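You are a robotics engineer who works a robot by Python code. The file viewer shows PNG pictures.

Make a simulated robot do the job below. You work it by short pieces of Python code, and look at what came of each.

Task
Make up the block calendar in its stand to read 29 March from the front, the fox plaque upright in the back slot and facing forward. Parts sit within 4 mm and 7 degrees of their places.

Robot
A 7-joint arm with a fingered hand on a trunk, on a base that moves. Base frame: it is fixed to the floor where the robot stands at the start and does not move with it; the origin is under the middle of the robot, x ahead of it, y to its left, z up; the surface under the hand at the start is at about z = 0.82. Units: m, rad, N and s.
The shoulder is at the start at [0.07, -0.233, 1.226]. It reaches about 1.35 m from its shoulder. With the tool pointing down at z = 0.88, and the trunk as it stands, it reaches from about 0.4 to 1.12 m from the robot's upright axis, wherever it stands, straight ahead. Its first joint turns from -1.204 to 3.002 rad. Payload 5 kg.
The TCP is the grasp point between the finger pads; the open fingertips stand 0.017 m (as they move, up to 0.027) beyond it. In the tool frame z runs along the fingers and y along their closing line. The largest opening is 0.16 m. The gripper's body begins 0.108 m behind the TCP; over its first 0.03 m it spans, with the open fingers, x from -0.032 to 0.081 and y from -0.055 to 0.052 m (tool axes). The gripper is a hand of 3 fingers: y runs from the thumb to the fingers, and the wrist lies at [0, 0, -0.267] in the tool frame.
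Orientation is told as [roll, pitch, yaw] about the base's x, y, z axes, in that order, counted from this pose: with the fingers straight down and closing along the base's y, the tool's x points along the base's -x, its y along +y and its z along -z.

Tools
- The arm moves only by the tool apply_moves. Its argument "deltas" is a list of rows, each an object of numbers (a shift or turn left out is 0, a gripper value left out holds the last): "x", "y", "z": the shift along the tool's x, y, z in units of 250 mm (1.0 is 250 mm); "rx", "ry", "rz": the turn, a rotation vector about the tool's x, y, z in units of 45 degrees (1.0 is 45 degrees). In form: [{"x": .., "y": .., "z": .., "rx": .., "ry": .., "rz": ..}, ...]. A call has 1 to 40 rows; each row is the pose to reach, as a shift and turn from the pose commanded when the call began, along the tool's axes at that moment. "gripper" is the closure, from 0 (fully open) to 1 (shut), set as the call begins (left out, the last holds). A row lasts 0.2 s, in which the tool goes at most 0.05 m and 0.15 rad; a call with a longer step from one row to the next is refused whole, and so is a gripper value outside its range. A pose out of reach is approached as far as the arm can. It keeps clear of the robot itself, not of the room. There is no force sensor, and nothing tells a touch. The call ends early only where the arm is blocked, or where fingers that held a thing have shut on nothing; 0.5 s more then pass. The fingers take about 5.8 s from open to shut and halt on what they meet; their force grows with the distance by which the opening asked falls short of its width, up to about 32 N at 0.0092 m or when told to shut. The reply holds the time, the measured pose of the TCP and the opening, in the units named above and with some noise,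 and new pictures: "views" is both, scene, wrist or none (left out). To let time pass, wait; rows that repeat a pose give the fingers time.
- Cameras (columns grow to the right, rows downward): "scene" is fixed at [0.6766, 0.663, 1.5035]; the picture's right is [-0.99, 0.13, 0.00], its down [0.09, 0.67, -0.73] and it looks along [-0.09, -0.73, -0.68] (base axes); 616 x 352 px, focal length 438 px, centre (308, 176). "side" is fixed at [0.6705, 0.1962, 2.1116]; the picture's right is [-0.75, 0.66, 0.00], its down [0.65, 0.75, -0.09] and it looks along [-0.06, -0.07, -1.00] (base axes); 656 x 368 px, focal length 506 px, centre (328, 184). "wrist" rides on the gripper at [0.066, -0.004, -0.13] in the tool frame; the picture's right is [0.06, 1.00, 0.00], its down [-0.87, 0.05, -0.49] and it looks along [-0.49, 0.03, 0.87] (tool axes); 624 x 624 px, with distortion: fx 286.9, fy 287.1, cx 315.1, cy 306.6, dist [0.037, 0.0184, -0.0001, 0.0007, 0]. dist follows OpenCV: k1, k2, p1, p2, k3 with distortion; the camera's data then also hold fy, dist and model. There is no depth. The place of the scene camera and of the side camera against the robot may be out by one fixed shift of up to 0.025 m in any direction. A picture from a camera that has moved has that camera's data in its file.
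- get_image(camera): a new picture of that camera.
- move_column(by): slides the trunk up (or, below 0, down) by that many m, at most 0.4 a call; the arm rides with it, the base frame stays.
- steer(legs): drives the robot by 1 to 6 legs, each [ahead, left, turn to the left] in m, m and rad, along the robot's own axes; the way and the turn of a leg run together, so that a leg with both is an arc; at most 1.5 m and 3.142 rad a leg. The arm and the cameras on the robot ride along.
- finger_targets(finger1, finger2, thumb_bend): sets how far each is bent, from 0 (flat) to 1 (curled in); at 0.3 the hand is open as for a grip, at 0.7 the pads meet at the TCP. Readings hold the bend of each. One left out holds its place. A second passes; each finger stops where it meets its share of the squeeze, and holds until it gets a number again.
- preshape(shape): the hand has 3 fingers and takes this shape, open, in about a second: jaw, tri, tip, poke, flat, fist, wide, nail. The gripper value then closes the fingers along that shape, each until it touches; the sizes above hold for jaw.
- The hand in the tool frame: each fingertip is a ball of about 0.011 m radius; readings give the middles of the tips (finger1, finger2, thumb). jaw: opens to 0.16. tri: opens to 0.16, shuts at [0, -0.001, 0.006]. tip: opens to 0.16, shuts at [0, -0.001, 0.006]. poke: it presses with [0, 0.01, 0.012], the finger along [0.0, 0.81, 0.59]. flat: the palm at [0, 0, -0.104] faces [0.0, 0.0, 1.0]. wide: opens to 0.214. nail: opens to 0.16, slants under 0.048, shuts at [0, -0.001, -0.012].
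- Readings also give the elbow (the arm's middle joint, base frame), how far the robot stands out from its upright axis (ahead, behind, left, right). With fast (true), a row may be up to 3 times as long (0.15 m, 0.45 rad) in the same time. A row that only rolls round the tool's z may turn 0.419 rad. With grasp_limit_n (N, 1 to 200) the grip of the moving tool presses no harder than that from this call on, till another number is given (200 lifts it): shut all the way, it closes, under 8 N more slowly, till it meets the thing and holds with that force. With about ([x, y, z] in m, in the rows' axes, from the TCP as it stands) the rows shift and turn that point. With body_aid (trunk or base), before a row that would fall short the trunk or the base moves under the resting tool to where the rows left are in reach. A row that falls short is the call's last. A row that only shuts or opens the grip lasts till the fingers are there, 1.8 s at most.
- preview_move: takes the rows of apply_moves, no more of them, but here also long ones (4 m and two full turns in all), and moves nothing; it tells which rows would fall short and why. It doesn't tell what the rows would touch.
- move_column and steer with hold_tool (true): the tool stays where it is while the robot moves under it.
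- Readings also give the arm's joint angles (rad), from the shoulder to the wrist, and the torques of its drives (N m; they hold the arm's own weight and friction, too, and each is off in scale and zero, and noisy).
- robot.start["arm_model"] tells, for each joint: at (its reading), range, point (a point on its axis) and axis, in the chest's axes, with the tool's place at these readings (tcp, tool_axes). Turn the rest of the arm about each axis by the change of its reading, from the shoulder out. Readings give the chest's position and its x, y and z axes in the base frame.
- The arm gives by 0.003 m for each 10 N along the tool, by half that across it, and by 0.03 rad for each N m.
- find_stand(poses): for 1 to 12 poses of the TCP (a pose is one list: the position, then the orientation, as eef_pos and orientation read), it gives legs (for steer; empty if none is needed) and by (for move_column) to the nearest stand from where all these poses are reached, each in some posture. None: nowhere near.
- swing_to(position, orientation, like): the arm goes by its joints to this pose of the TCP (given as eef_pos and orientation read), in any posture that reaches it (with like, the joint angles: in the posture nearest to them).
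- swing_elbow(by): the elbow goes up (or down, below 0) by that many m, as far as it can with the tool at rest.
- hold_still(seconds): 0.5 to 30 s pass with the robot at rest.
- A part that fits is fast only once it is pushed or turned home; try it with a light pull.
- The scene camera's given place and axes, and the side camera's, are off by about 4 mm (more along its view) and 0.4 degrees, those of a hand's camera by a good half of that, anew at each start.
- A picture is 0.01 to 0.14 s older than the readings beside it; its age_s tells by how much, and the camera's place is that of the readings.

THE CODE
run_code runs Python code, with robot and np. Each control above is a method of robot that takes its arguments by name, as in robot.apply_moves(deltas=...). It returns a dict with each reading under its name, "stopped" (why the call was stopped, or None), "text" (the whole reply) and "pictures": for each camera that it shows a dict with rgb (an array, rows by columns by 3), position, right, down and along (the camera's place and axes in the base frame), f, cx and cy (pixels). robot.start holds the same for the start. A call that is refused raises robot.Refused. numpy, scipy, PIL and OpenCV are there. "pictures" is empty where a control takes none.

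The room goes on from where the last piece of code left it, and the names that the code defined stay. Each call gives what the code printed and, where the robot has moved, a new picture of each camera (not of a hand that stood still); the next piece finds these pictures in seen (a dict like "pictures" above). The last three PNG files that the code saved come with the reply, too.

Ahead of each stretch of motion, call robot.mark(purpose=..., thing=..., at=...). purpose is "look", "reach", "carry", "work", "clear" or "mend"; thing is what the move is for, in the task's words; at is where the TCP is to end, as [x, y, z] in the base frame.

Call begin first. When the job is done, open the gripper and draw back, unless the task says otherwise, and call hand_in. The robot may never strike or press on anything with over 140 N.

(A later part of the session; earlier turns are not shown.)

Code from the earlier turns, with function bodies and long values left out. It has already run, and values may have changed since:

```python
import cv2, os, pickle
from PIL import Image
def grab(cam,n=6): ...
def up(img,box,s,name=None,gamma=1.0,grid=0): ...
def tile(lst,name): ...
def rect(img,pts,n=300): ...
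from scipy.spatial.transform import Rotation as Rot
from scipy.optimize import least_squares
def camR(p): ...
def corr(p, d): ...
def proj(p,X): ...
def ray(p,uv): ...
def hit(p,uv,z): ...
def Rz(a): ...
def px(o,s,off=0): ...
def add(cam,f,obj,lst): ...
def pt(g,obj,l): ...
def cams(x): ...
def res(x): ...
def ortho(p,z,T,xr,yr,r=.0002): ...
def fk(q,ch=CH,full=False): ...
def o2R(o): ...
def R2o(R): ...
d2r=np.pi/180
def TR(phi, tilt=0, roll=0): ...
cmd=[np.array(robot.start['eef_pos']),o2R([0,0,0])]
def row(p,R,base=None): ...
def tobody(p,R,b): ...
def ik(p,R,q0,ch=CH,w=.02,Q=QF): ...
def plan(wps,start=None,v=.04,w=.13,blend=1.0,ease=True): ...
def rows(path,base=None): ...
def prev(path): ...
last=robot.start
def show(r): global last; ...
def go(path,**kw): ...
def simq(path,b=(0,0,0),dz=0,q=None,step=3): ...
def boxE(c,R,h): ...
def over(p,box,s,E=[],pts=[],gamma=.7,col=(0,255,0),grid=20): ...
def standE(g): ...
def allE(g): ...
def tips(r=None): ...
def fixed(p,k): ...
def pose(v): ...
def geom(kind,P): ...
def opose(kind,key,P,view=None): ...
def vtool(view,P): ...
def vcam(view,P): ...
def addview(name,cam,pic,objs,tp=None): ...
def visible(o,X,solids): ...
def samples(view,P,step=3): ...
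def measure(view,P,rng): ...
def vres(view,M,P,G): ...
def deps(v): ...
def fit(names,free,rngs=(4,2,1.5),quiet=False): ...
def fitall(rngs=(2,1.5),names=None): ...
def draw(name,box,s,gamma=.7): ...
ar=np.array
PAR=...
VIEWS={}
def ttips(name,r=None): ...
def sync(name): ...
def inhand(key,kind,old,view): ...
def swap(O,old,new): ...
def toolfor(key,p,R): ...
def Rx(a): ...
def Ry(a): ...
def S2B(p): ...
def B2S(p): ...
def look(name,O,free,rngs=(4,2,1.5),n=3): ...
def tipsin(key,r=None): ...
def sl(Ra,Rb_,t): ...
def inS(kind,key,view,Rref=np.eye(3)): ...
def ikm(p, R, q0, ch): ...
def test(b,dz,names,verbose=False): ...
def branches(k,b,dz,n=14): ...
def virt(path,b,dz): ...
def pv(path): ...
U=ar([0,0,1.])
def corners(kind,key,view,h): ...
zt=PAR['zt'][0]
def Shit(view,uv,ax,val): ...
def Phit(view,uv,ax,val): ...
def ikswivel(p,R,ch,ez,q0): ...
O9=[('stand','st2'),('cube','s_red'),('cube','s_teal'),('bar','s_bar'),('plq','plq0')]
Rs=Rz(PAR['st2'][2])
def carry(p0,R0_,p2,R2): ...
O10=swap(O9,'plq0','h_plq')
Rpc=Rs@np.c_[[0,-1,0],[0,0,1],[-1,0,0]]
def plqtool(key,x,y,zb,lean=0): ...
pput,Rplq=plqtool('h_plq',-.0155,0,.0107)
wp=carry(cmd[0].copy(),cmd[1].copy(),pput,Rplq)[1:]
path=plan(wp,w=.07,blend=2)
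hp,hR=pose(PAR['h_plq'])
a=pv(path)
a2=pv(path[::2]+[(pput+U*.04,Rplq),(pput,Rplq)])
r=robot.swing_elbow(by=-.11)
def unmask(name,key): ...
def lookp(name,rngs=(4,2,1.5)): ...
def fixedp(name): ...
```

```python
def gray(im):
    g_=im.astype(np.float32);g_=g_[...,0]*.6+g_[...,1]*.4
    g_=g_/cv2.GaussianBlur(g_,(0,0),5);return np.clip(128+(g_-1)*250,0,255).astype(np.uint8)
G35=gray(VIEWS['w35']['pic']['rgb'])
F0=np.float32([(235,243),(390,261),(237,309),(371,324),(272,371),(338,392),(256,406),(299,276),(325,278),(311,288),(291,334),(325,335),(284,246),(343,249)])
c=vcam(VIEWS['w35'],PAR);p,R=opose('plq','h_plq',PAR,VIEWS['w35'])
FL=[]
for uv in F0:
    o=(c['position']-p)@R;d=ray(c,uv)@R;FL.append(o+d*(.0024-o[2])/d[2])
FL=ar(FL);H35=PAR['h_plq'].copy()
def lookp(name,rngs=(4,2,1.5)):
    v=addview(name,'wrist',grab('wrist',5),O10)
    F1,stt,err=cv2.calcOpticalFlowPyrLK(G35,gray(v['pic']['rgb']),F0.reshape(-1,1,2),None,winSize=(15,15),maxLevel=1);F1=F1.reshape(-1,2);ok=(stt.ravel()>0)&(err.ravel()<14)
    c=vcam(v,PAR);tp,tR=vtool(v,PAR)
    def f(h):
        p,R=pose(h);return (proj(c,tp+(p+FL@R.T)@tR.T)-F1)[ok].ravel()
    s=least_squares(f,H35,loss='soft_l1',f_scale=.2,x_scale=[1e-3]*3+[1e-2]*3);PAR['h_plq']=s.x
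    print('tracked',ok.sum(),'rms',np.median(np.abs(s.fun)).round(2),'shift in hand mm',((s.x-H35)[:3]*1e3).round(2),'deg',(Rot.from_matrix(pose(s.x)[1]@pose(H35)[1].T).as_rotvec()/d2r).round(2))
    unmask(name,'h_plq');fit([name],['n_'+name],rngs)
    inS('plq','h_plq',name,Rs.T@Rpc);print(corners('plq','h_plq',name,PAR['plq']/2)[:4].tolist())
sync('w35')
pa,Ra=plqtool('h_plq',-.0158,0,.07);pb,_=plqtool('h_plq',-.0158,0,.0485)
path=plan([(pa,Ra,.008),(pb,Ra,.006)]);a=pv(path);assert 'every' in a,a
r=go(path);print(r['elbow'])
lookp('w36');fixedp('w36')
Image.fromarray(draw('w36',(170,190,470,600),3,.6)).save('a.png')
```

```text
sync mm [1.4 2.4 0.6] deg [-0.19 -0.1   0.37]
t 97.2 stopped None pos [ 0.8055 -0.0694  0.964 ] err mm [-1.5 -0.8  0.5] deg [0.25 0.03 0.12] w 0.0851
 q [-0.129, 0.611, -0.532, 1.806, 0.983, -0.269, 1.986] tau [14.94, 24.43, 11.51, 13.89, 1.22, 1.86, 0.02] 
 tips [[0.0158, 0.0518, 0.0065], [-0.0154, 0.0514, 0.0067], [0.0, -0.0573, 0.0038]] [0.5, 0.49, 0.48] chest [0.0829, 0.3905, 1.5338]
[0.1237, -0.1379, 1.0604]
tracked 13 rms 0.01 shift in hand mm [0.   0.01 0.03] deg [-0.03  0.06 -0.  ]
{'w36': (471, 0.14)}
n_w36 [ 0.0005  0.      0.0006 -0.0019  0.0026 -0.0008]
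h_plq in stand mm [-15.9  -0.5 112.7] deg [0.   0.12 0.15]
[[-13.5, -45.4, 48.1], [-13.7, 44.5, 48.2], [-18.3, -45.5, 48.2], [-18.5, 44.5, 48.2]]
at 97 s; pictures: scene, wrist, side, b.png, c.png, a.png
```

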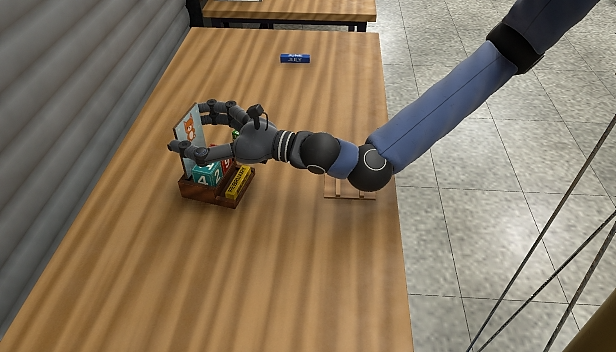

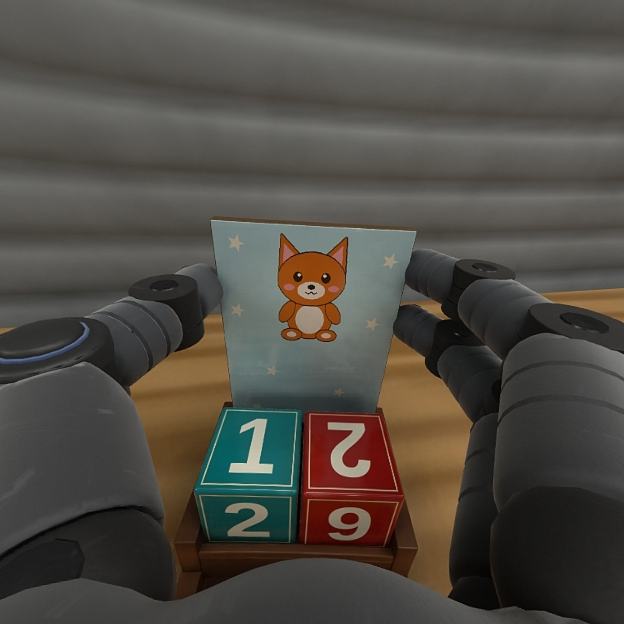

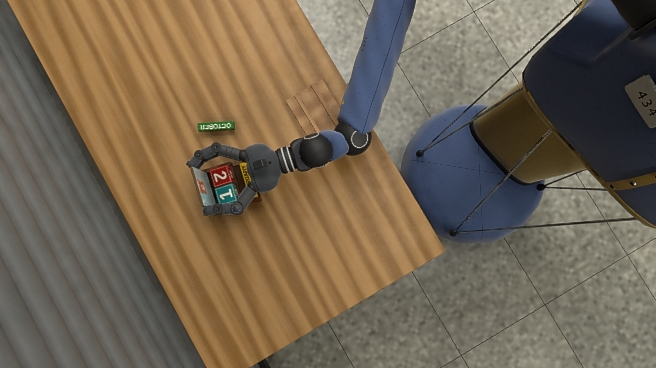

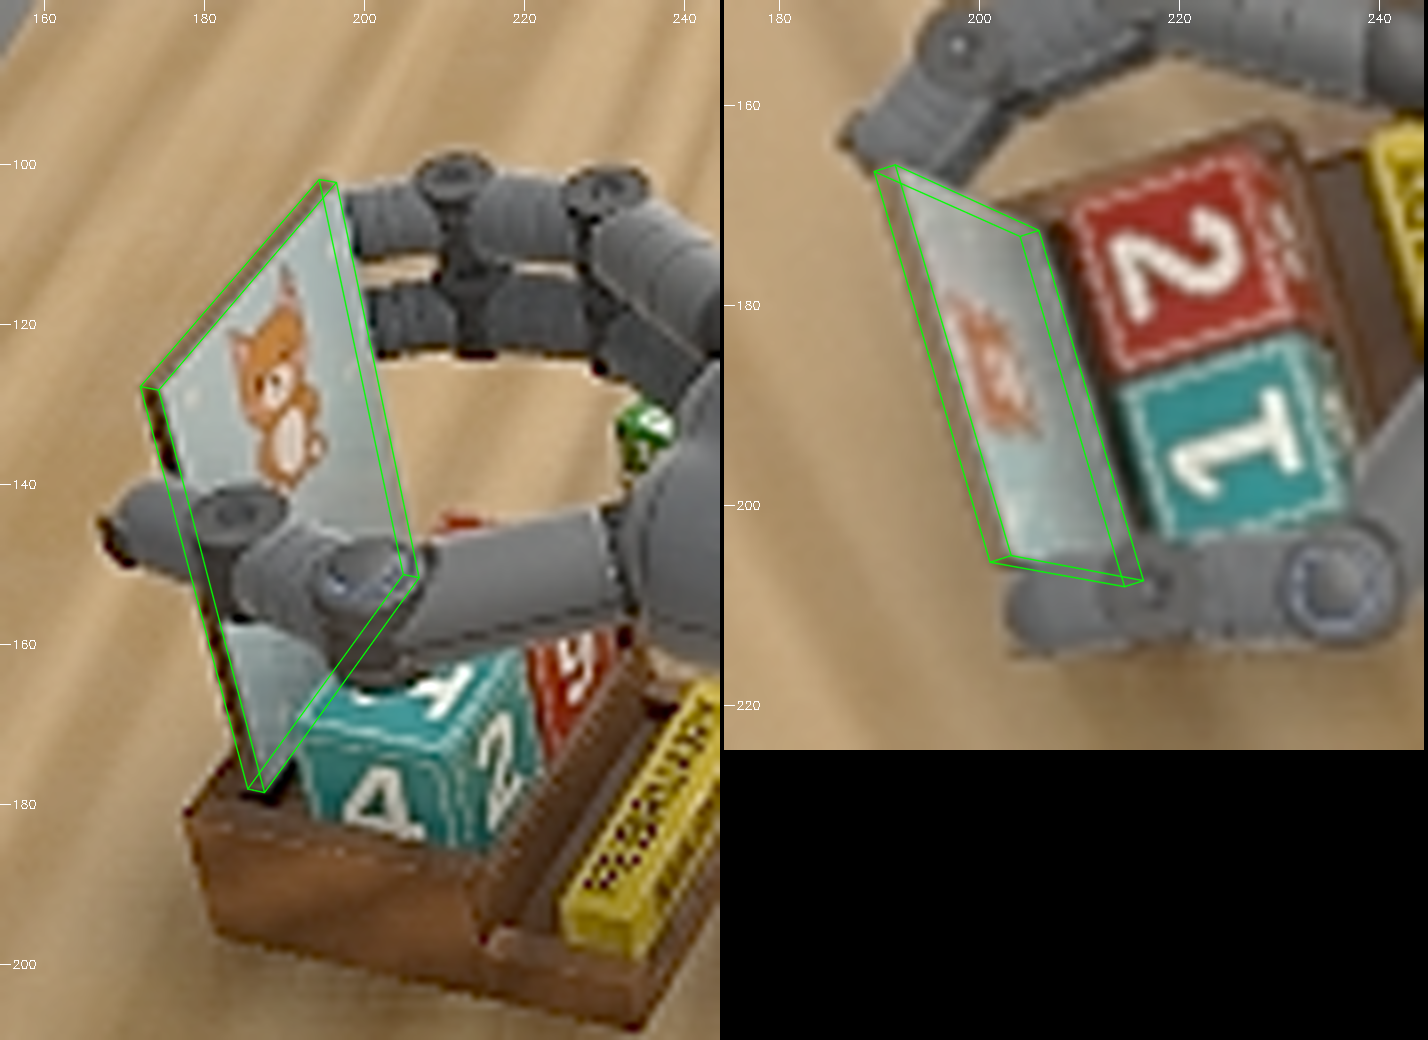

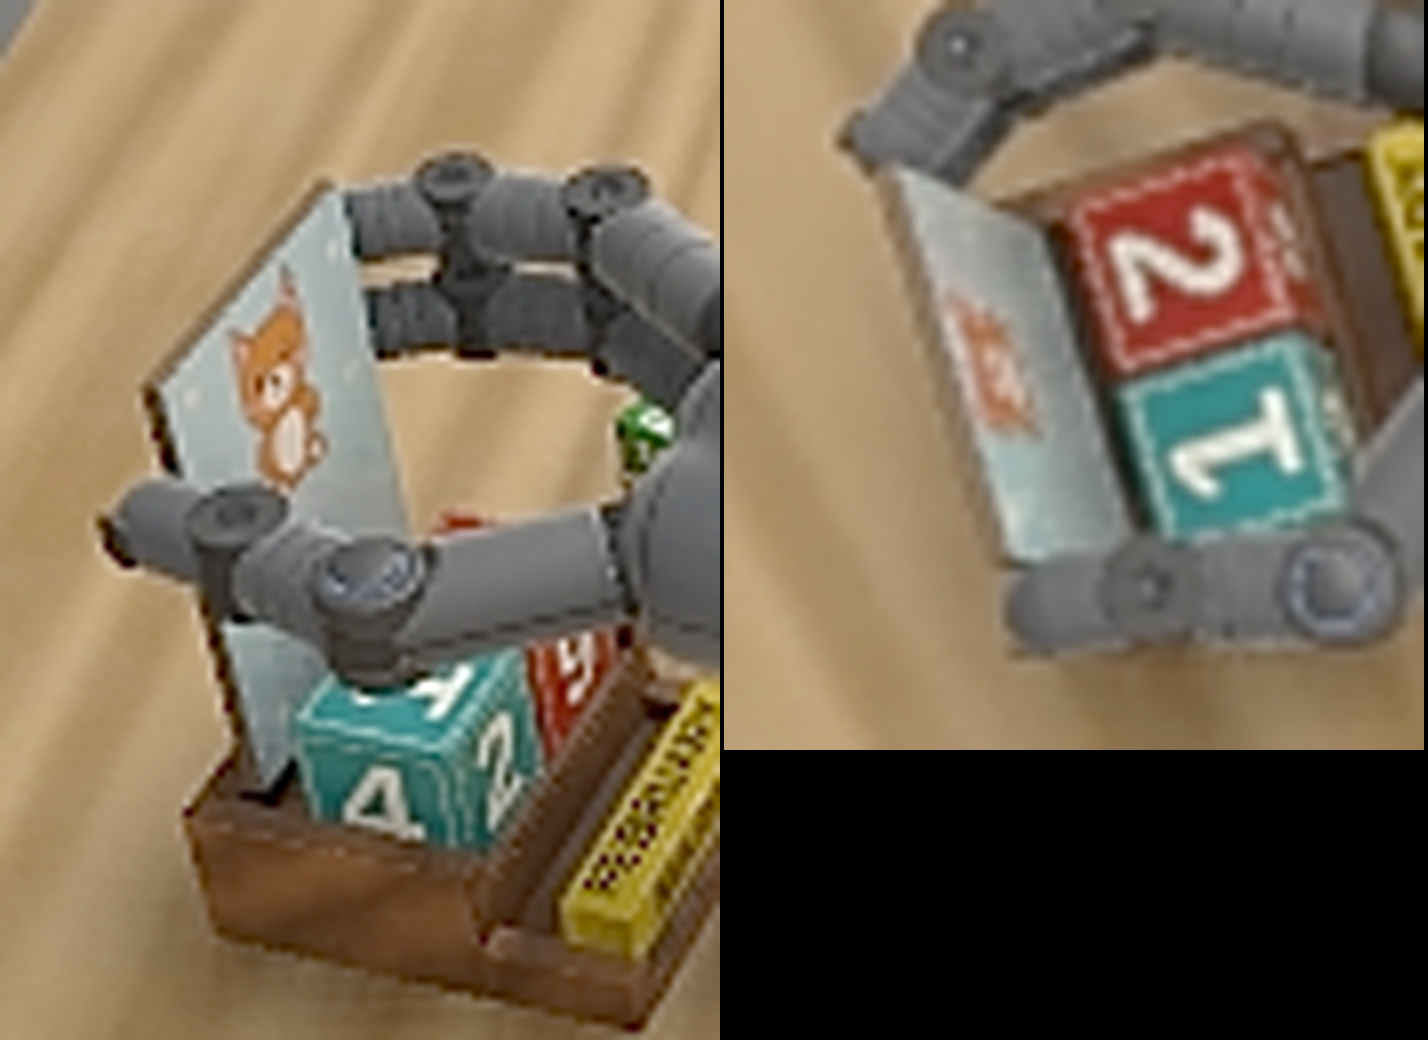

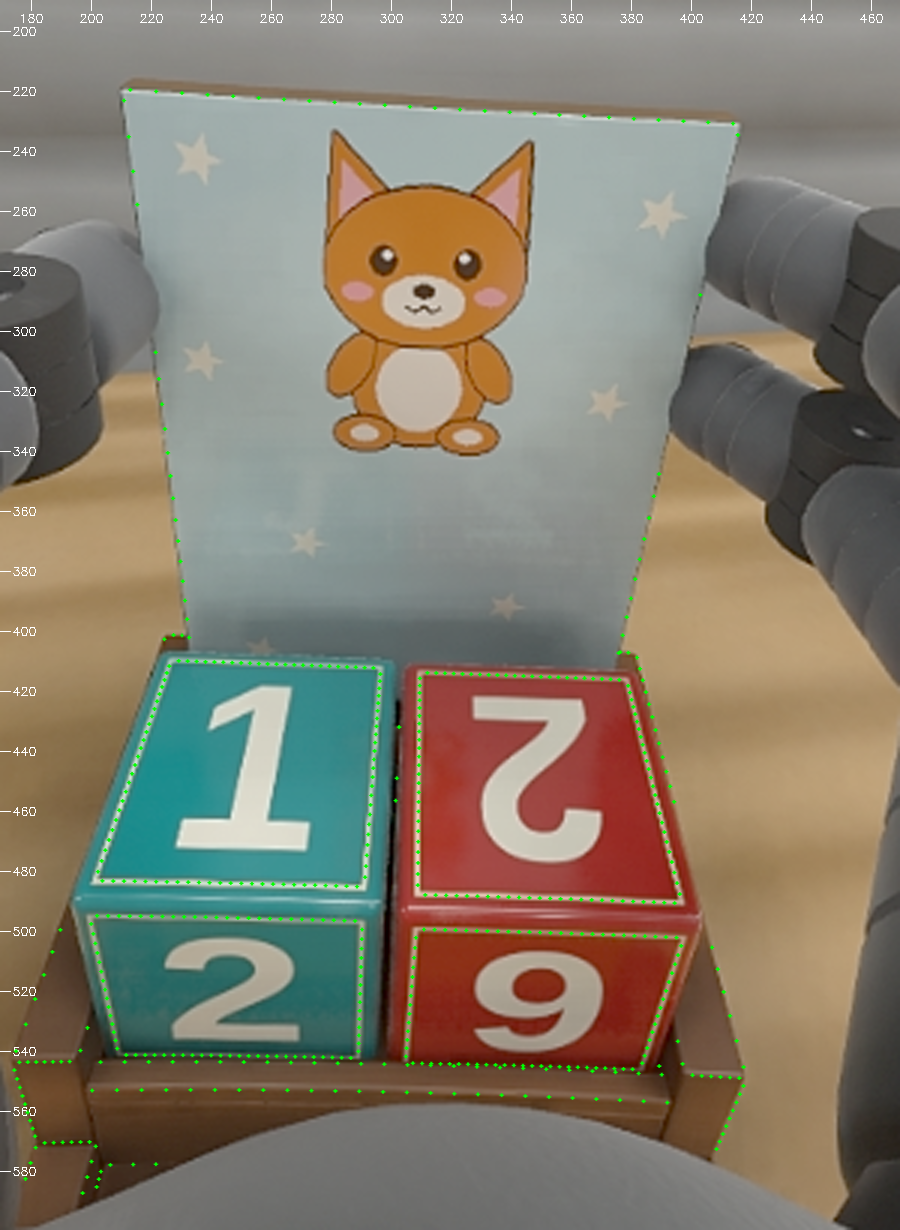

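```python
sync('w36')
P_=[plqtool('h_plq',x,0,z) for x,z in[(-.0157,.046),(-.0152,.0438),(-.0144,.0425),(-.0140,.0415)]]
r=go(P_)
lookp('w37');fixedp('w37')
```

```text
sync mm [-0.2 -0.4 -0.3] deg [0.08 0.16 0.18]
t 98.4 stopped None pos [ 0.8078 -0.0701  0.9556] err mm [-0.9 -0.8 -0.9] deg [ 0.22  0.02 -0.31] w 0.0851
 q [-0.124, 0.599, -0.532, 1.789, 0.984, -0.264, 1.988] tau [16.4, 23.23, 10.21, 12.9, 1.34, 1.95, -0.09] 
 tips [[0.0158, 0.0518, 0.0065], [-0.0154, 0.0514, 0.0067], [0.0, -0.0573, 0.0038]] [0.5, 0.49, 0.48] chest [0.0829, 0.3905, 1.5338]
tracked 12 rms 0.01 shift in hand mm [-0.02  0.01 -0.04] deg [-0.02 -0.1  -0.  ]
{'w37': (473, 0.14)}
n_w37 [ 0.0008  0.0006  0.0013 -0.0017  0.0032  0.0002]
h_plq in stand mm [-14.1  -0.  105.8] deg [ 0.02  0.36 -0.36]
[[-12.4, -45.0, 41.1], [-17.2, -45.0, 41.2], [-11.8, 45.0, 41.2], [-16.6, 45.0, 41.2]]
at 98 s; pictures: scene, wrist, side, b.png, c.png
```

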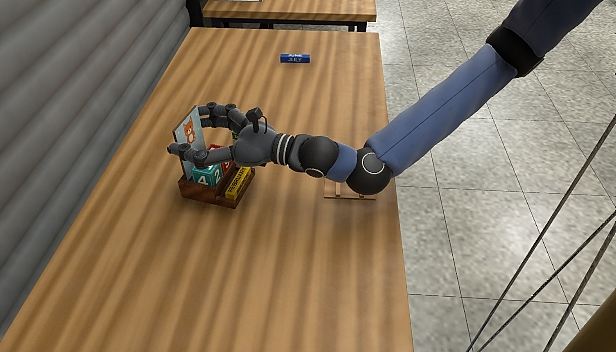

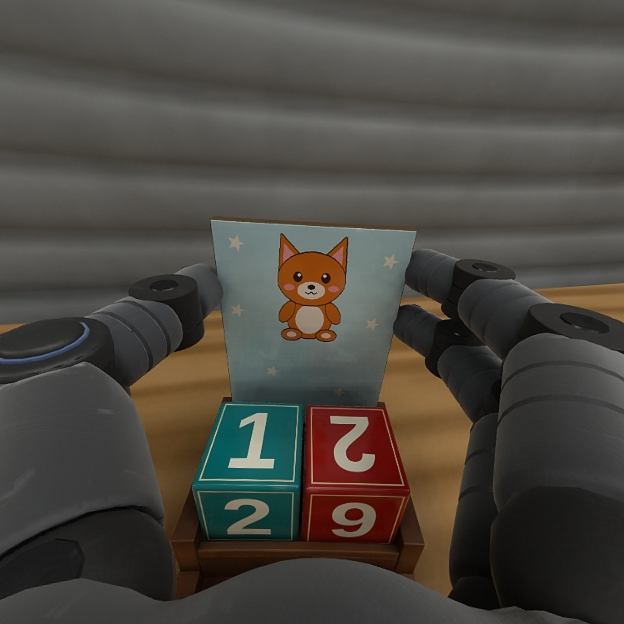

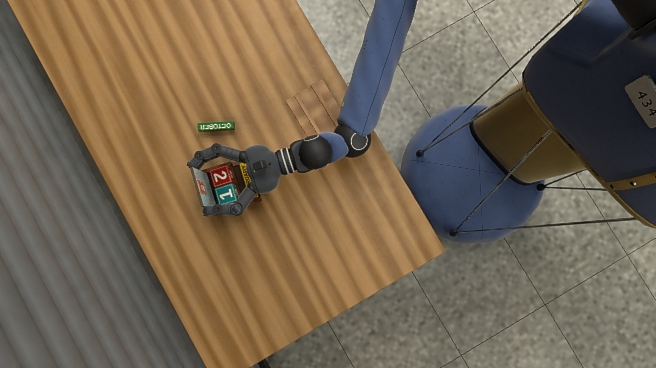

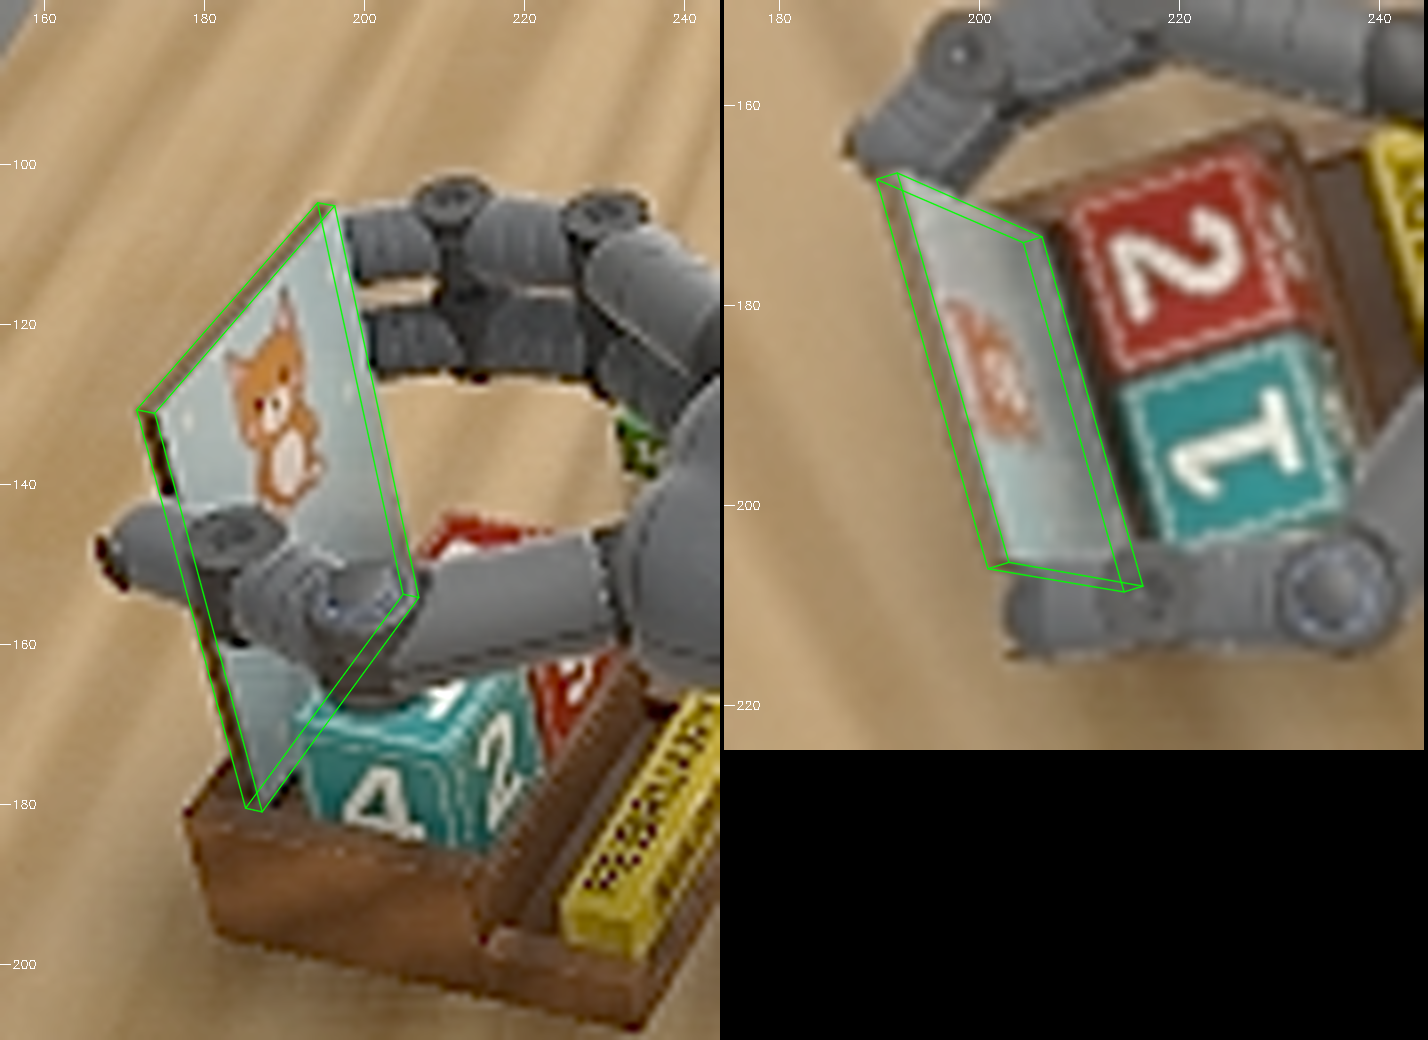

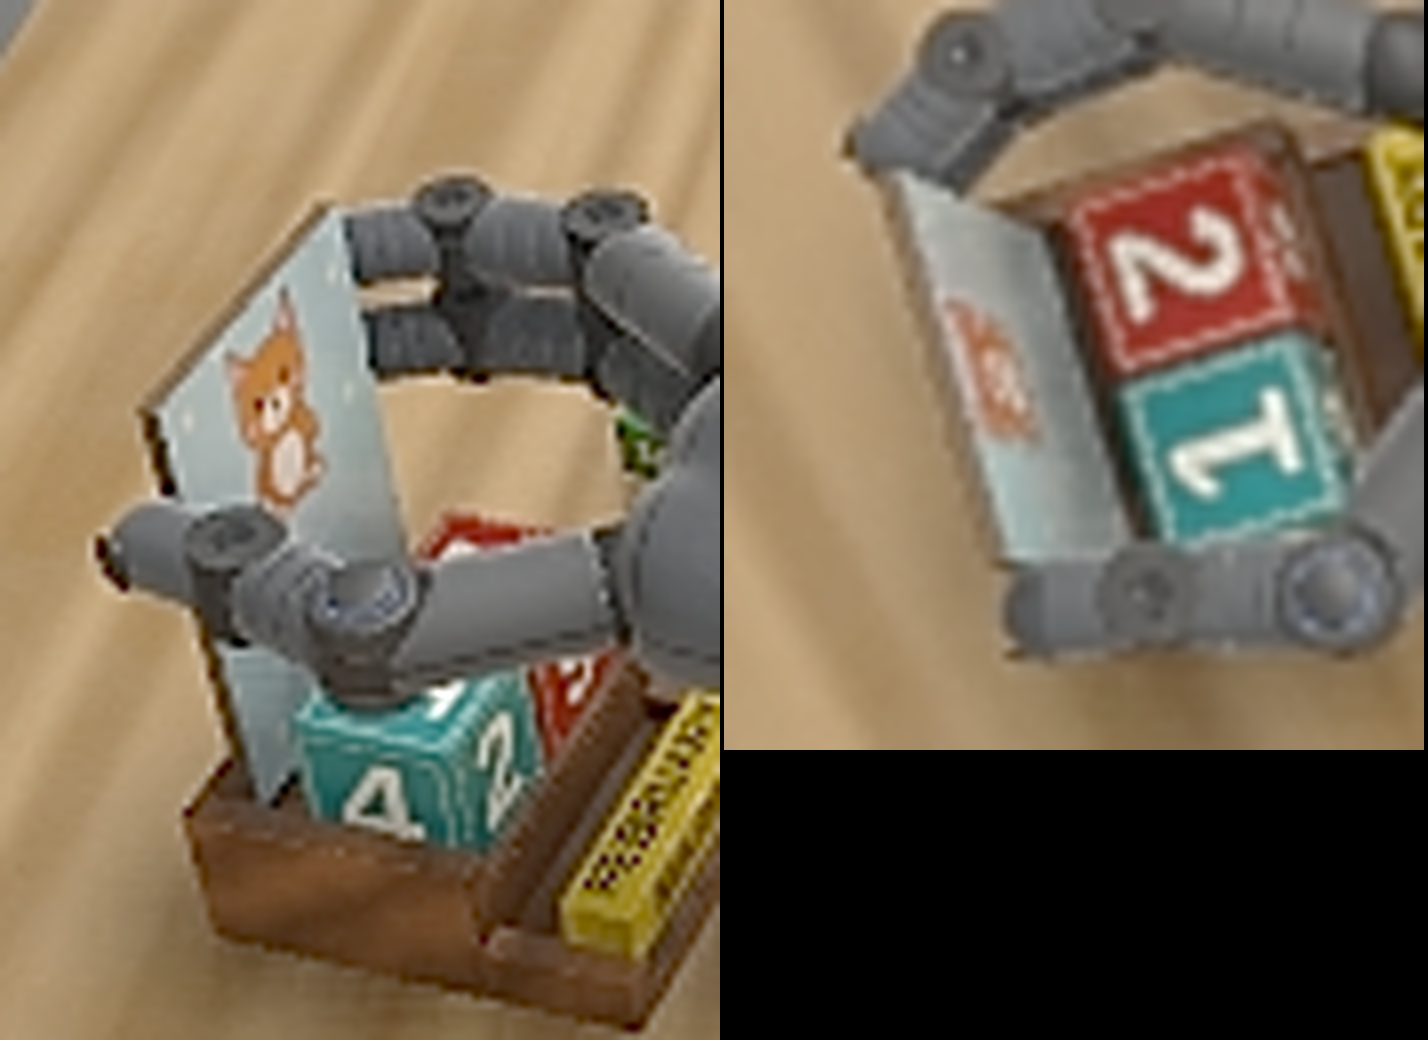

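```python
print('wrist joints z',fk(ar(last['joint angles']),ar(last['chest position']),True)[2][3:,2]-zt)
sync('w37')
r=go([plqtool('h_plq',-.0142,0,z,.2) for z in(.040,.0385,.037,.035)])
lookp('w38')
zb=corners('plq','h_plq','w38',PAR['plq']/2)[:4,2].mean();sh=np.abs((PAR['h_plq']-H35)[:3]).max()
print(zb,sh)
if zb<36.2 and sh<.0004:
    sync('w38')
    r=go([plqtool('h_plq',-.0145,0,z,.1) for z in(.031,.026,.021,.017,.014,.0122,.0112)])
    lookp('w39');fixedp('w39')
    Image.fromarray(draw('w39',(140,190,470,600),3,.6)).save('a.png')
```

```text
wrist joints z [0.2393 0.1195 0.1418 0.1416]
sync mm [ 0.  -0.  -0.3] deg [ 0.1   0.18 -0.37]
t 99.6 stopped None pos [ 0.8078 -0.0677  0.951 ] err mm [-1.   1.6  1. ] deg [ 0.19 -0.41  0.1 ] w 0.0851
 q [-0.124, 0.595, -0.534, 1.773, 0.977, -0.243, 2.004] tau [15.38, 23.84, 10.75, 13.26, 1.4, 1.98, 0.07] 
 tips [[0.0158, 0.0518, 0.0065], [-0.0154, 0.0514, 0.0067], [0.0, -0.0573, 0.0038]] [0.5, 0.49, 0.48] chest [0.0829, 0.3905, 1.5338]
tracked 12 rms 0.01 shift in hand mm [ 0.01  0.01 -0.4 ] deg [-0.1  -0.72 -0.03]
{'w38': (481, 0.15)}
n_w38 [ 0.0012 -0.0003 -0.0001 -0.0026  0.0023 -0.0003]
h_plq in stand mm [-14.1   0.8  99.8] deg [0.2  0.61 0.12]
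[[-12.3, -43.9, 35.0], [-17.1, -43.9, 35.1], [-12.5, 46.0, 35.3], [-17.3, 46.0, 35.4]]
35.199999999999996 0.00040217410609850665
at 100 s; pictures: scene, wrist, side
```

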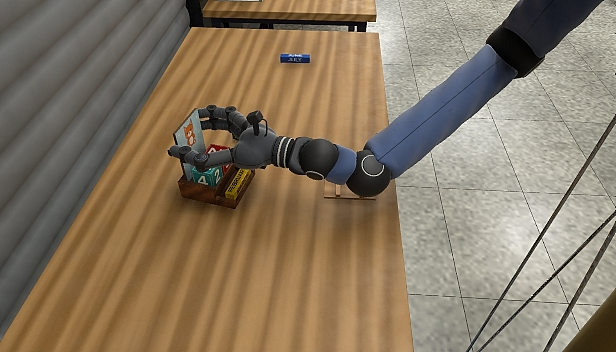

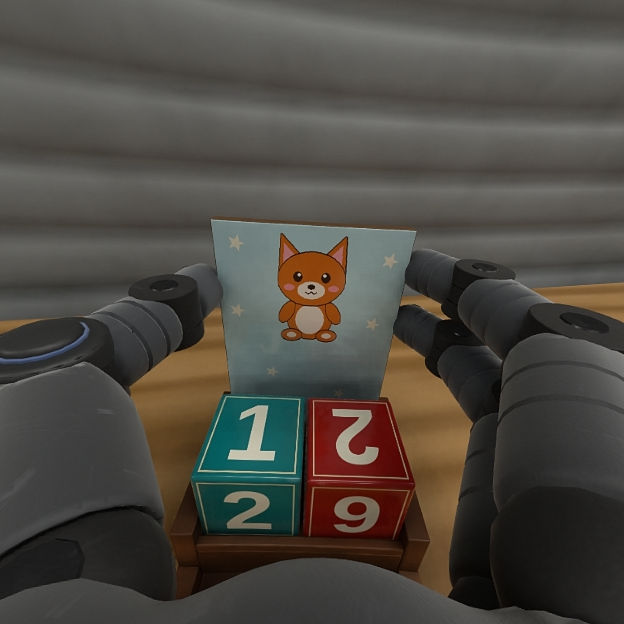

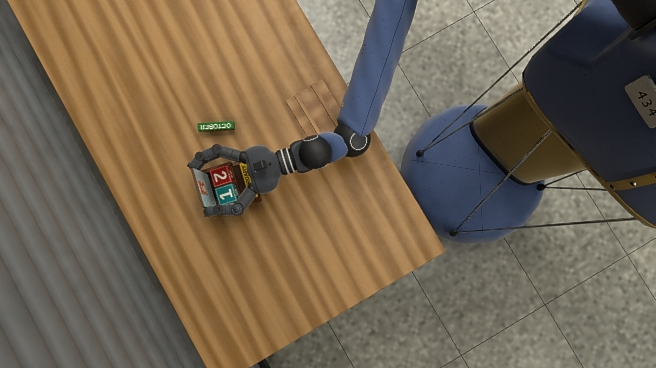

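```python
sync('w38')
PAR['h_plq']=(PAR['h_plq']+2*H35)/3
r=go([plqtool('h_plq',x,0,z,.1) for x,z in[(-.0148,.032),(-.0152,.027),(-.0152,.022),(-.0152,.0175),(-.0152,.014),(-.0152,.0122),(-.0152,.0112)]])
lookp('w39');fixedp('w39')
Image.fromarray(draw('w39',(140,190,470,600),3,.6)).save('a.png')
```

```text
sync mm [0.4 0.6 0.1] deg [ 0.11 -0.28  0.2 ]
t 101.3 stopped None pos [ 0.808  -0.068   0.9314] err mm [0.3 0.9 5.2] deg [-0.15 -0.41  0.14] w 0.0851
 q [-0.117, 0.583, -0.552, 1.721, 0.986, -0.209, 2.026] tau [9.48, 21.41, 6.68, 8.45, -0.27, -0.5, -0.09] 
 tips [[0.0158, 0.0518, 0.0065], [-0.0154, 0.0514, 0.0067], [0.0, -0.0573, 0.0038]] [0.49, 0.49, 0.49] chest [0.0825, 0.3927, 1.5342]
tracked 9 rms 0.14 shift in hand mm [ 0.98  0.02 -1.08] deg [-0.07 -1.82  0.21]
{'w39': (511, 0.17)}
n_w39 [-0.     -0.001  -0.0002 -0.0011  0.0027 -0.0001]
h_plq in stand mm [-15.6   0.1  80.4] deg [0.06 1.28 0.07]
[[-14.6, -44.9, 15.7], [-14.7, 45.1, 15.8], [-19.4, -44.9, 15.8], [-19.5, 45.1, 15.9]]
at 101 s; pictures: scene, wrist, side, b.png, c.png, a.png
```

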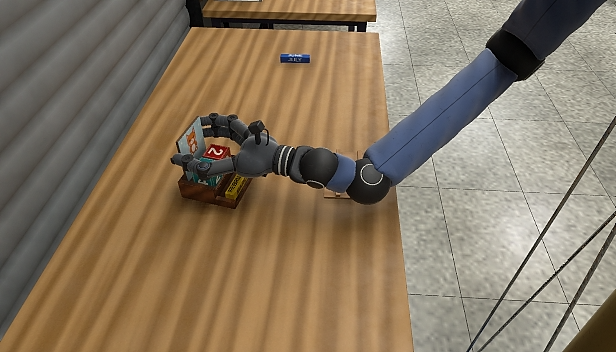

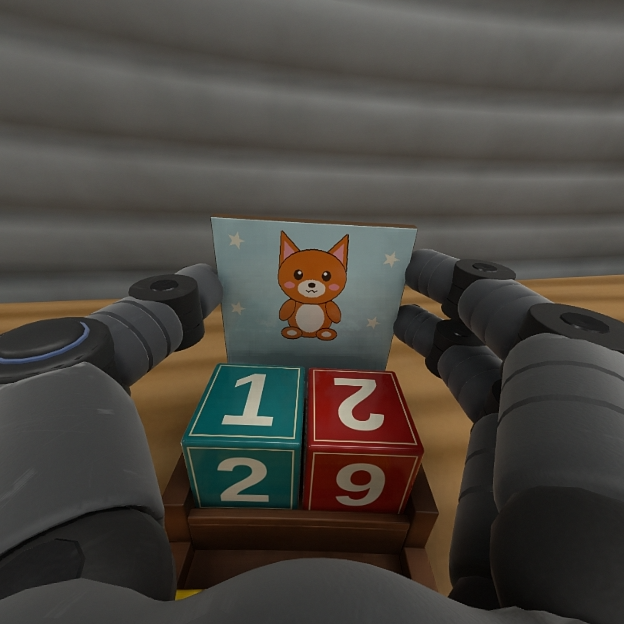

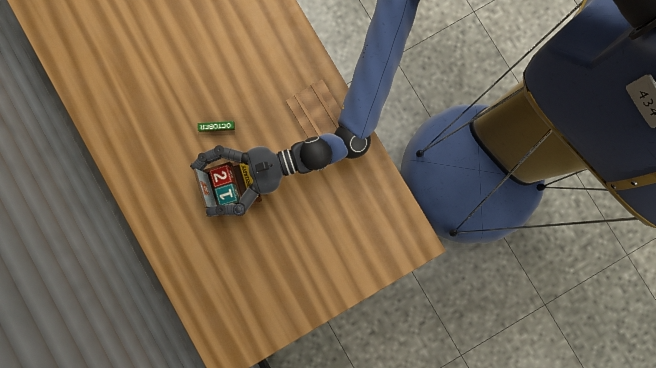

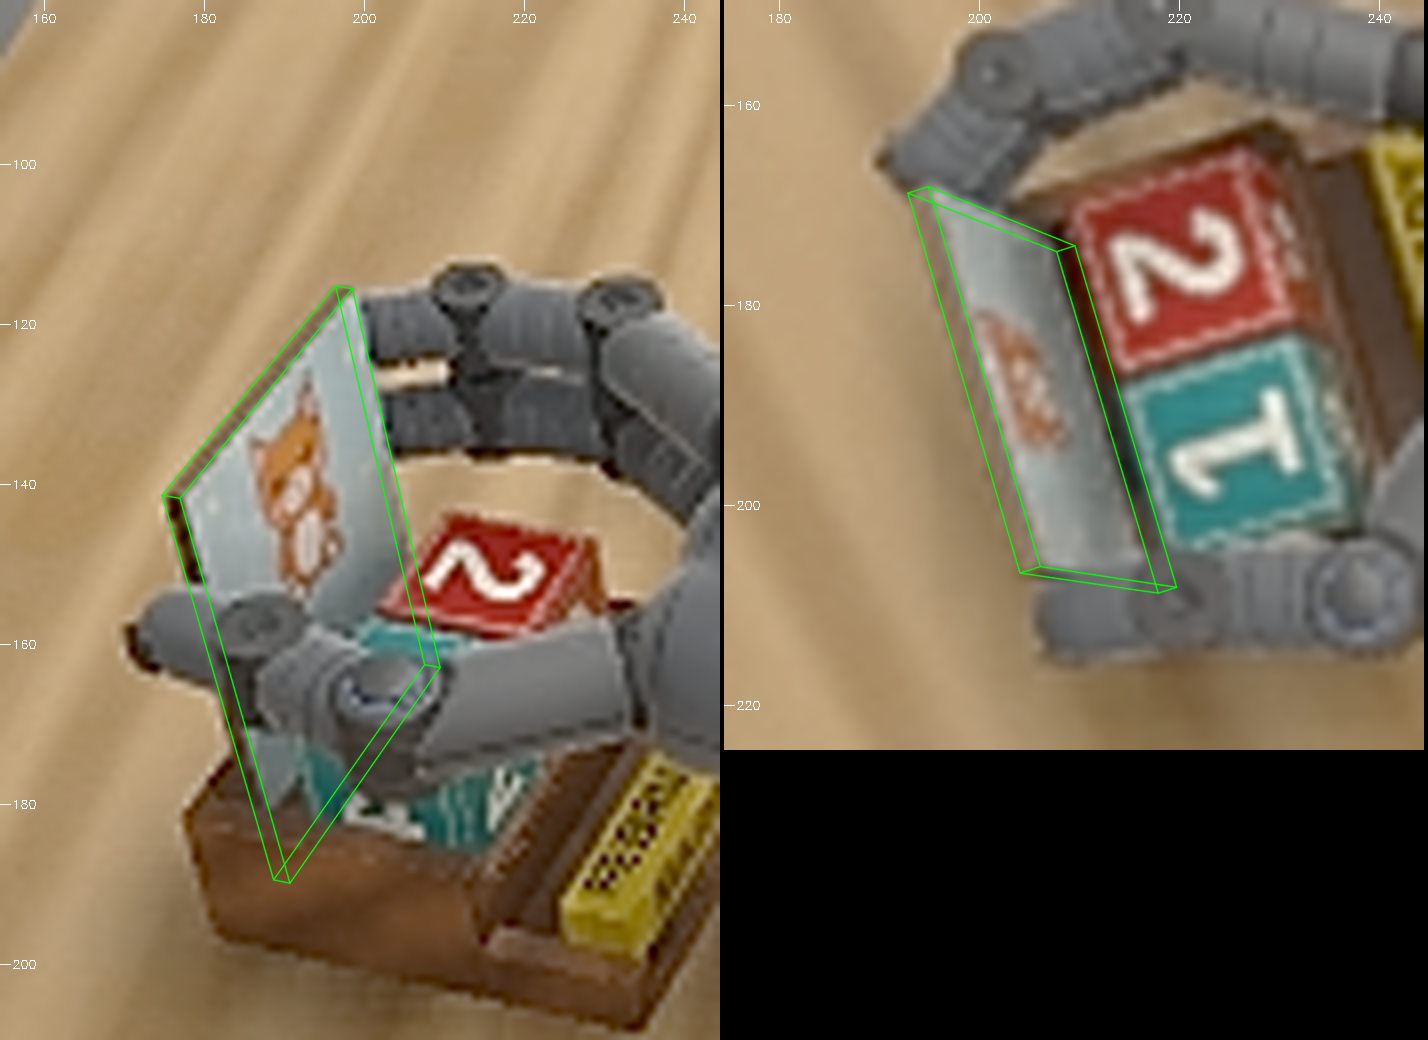

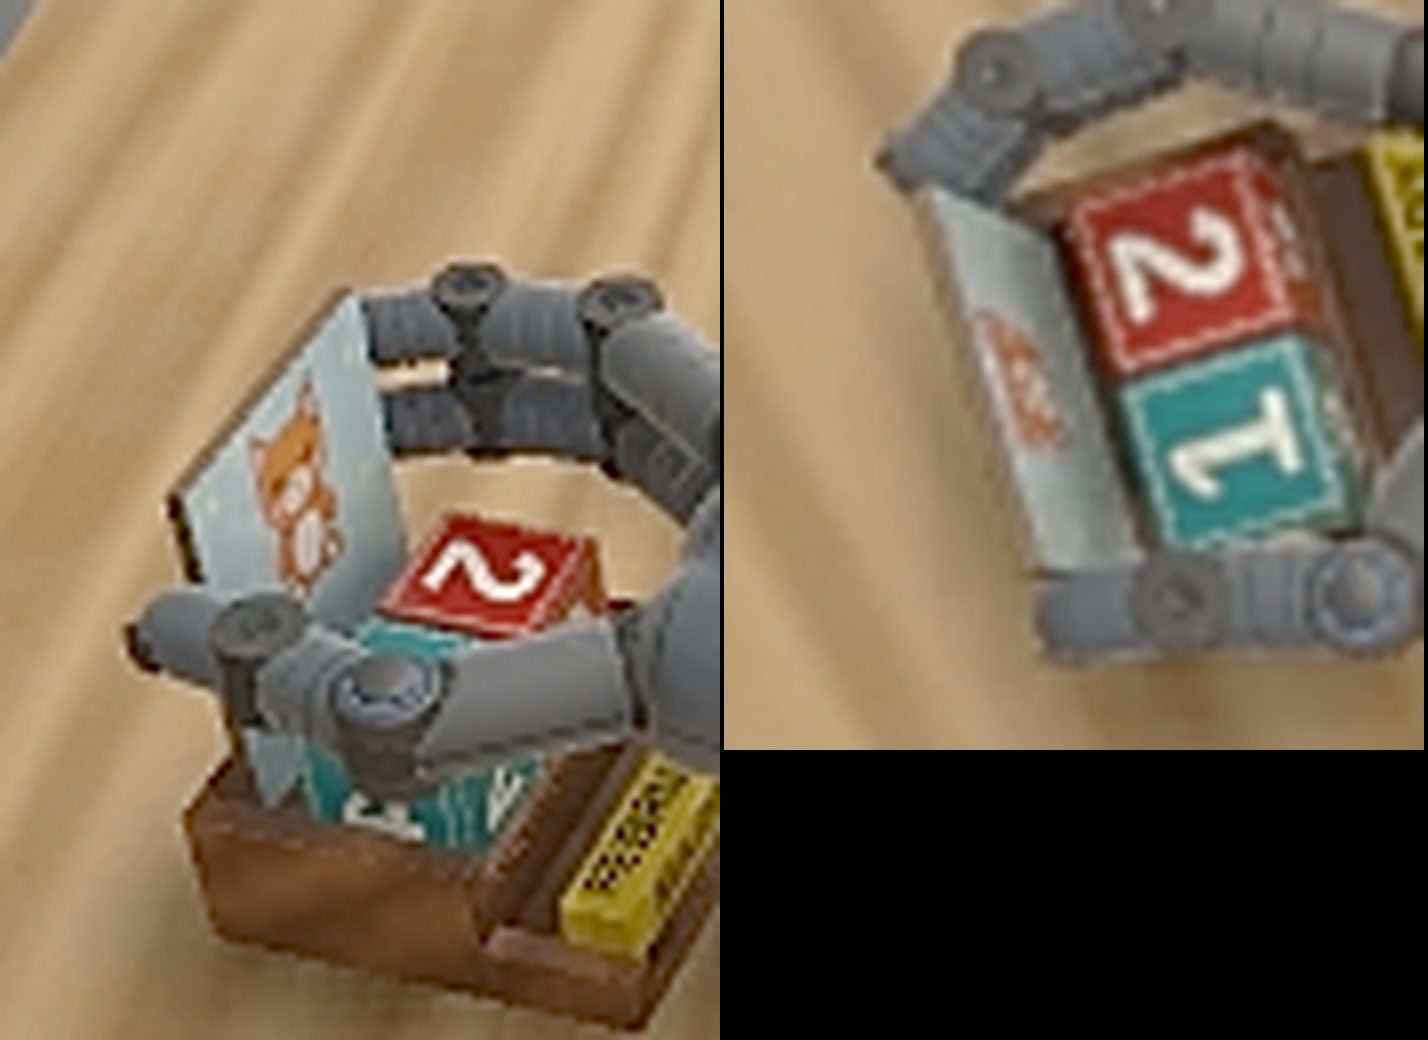

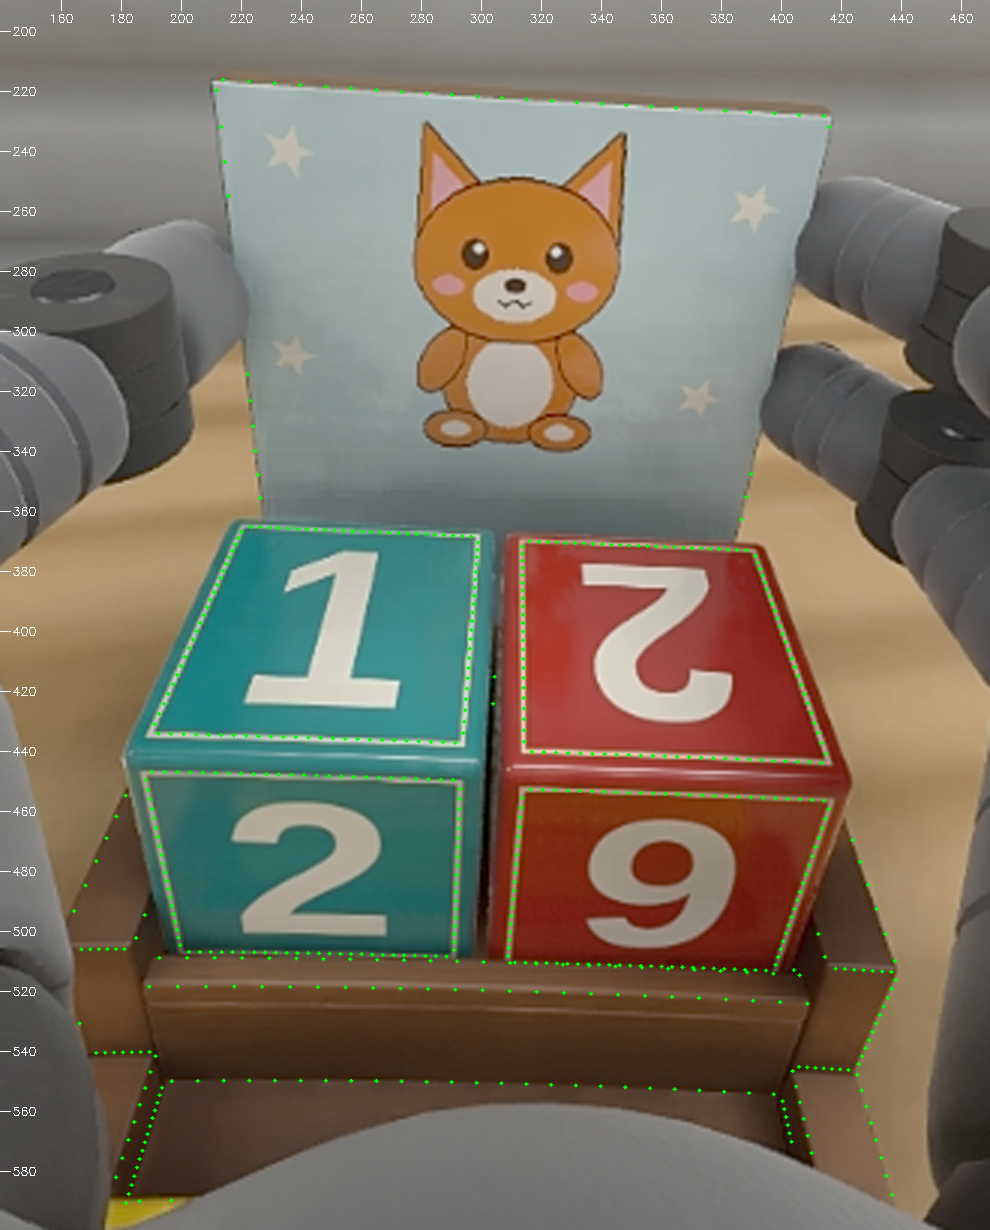

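```python
o1,Rs1=opose('stand','st',PAR)
def tri(lst):
    M=np.zeros((3,3));b_=np.zeros(3)
    for k,uv in lst:
        c=vcam(VIEWS[k],PAR);d=ray(c,uv);Pm=np.eye(3)-np.outer(d,d);M+=Pm;b_+=Pm@c['position']
    return ((np.linalg.solve(M,b_)-o1)@Rs1*1e3).round(1)
print('floor corner',tri([('w23',(244.6,409)),('w24',(236,422)),('w27',(224.5,423.5))]),'top corner',tri([('w23',(236.2,414)),('w24',(224.3,429)),('w27',(214.1,433))]))
robot.mark(purpose='clear',thing='fox plaque',at=(cmd[0]+Rs@[-.16,0,.09]).tolist())
r=go([(cmd[0]+U*.0033,cmd[1])])
r=go([tuple(cmd)],gripper=.3)
p,R=opose('plq','h_plq',PAR,VIEWS['w39']);PAR['s_plq']=np.r_[B2S(p),Rot.from_matrix(Rs.T@R).as_rotvec()]
lookp('w40');fixedp('w40')
Image.fromarray(draw('w40',(140,190,470,600),3,.6)).save('a.png')
```

```text
floor corner [-11.7  45.8  17.3] top corner [-11.5  46.1  46.2]
t 101.7 stopped None pos [ 0.8075 -0.0679  0.9319] err mm [-0.2  1.   2.4] deg [-0.13 -0.17 -0.03] w 0.0851
 q [-0.119, 0.585, -0.55, 1.726, 0.984, -0.213, 2.025] tau [11.63, 21.82, 7.8, 11.18, 0.5, 0.84, -0.06] 
 tips [[0.0158, 0.0518, 0.0065], [-0.0154, 0.0514, 0.0067], [0.0, -0.0573, 0.0038]] [0.5, 0.49, 0.49] chest [0.0828, 0.3925, 1.5341]
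t 103.3 stopped None pos [ 0.807  -0.0689  0.9297] err mm [-0.7 -0.   0.2] deg [-0.09 -0.09  0.03] w 0.108
 q [-0.12, 0.586, -0.55, 1.726, 0.984, -0.213, 2.023] tau [15.47, 22.99, 9.92, 13.7, 1.43, 1.83, 0.0] 
 tips [[0.0153, 0.0653, 0.0055], [-0.0153, 0.0662, 0.0061], [-0.0002, -0.068, 0.0057]] [0.42, 0.42, 0.44] chest [0.084, 0.3918, 1.5338]
tracked 10 rms 0.09 shift in hand mm [1.93 0.12 0.65] deg [-0.48 -0.92  0.17]
{'w40': (539, 0.18)}
n_w40 [ 0.0004 -0.0005  0.0002 -0.0014  0.0024  0.0006]
h_plq in stand mm [-14.8  -0.1  80.4] deg [-0.09  0.72 -0.27]
[[-13.0, 44.8, 15.7], [-17.8, 44.8, 15.8], [-13.4, -45.2, 15.9], [-18.2, -45.2, 15.9]]
at 103 s; pictures: scene, wrist, side, b.png, c.png, a.png
```

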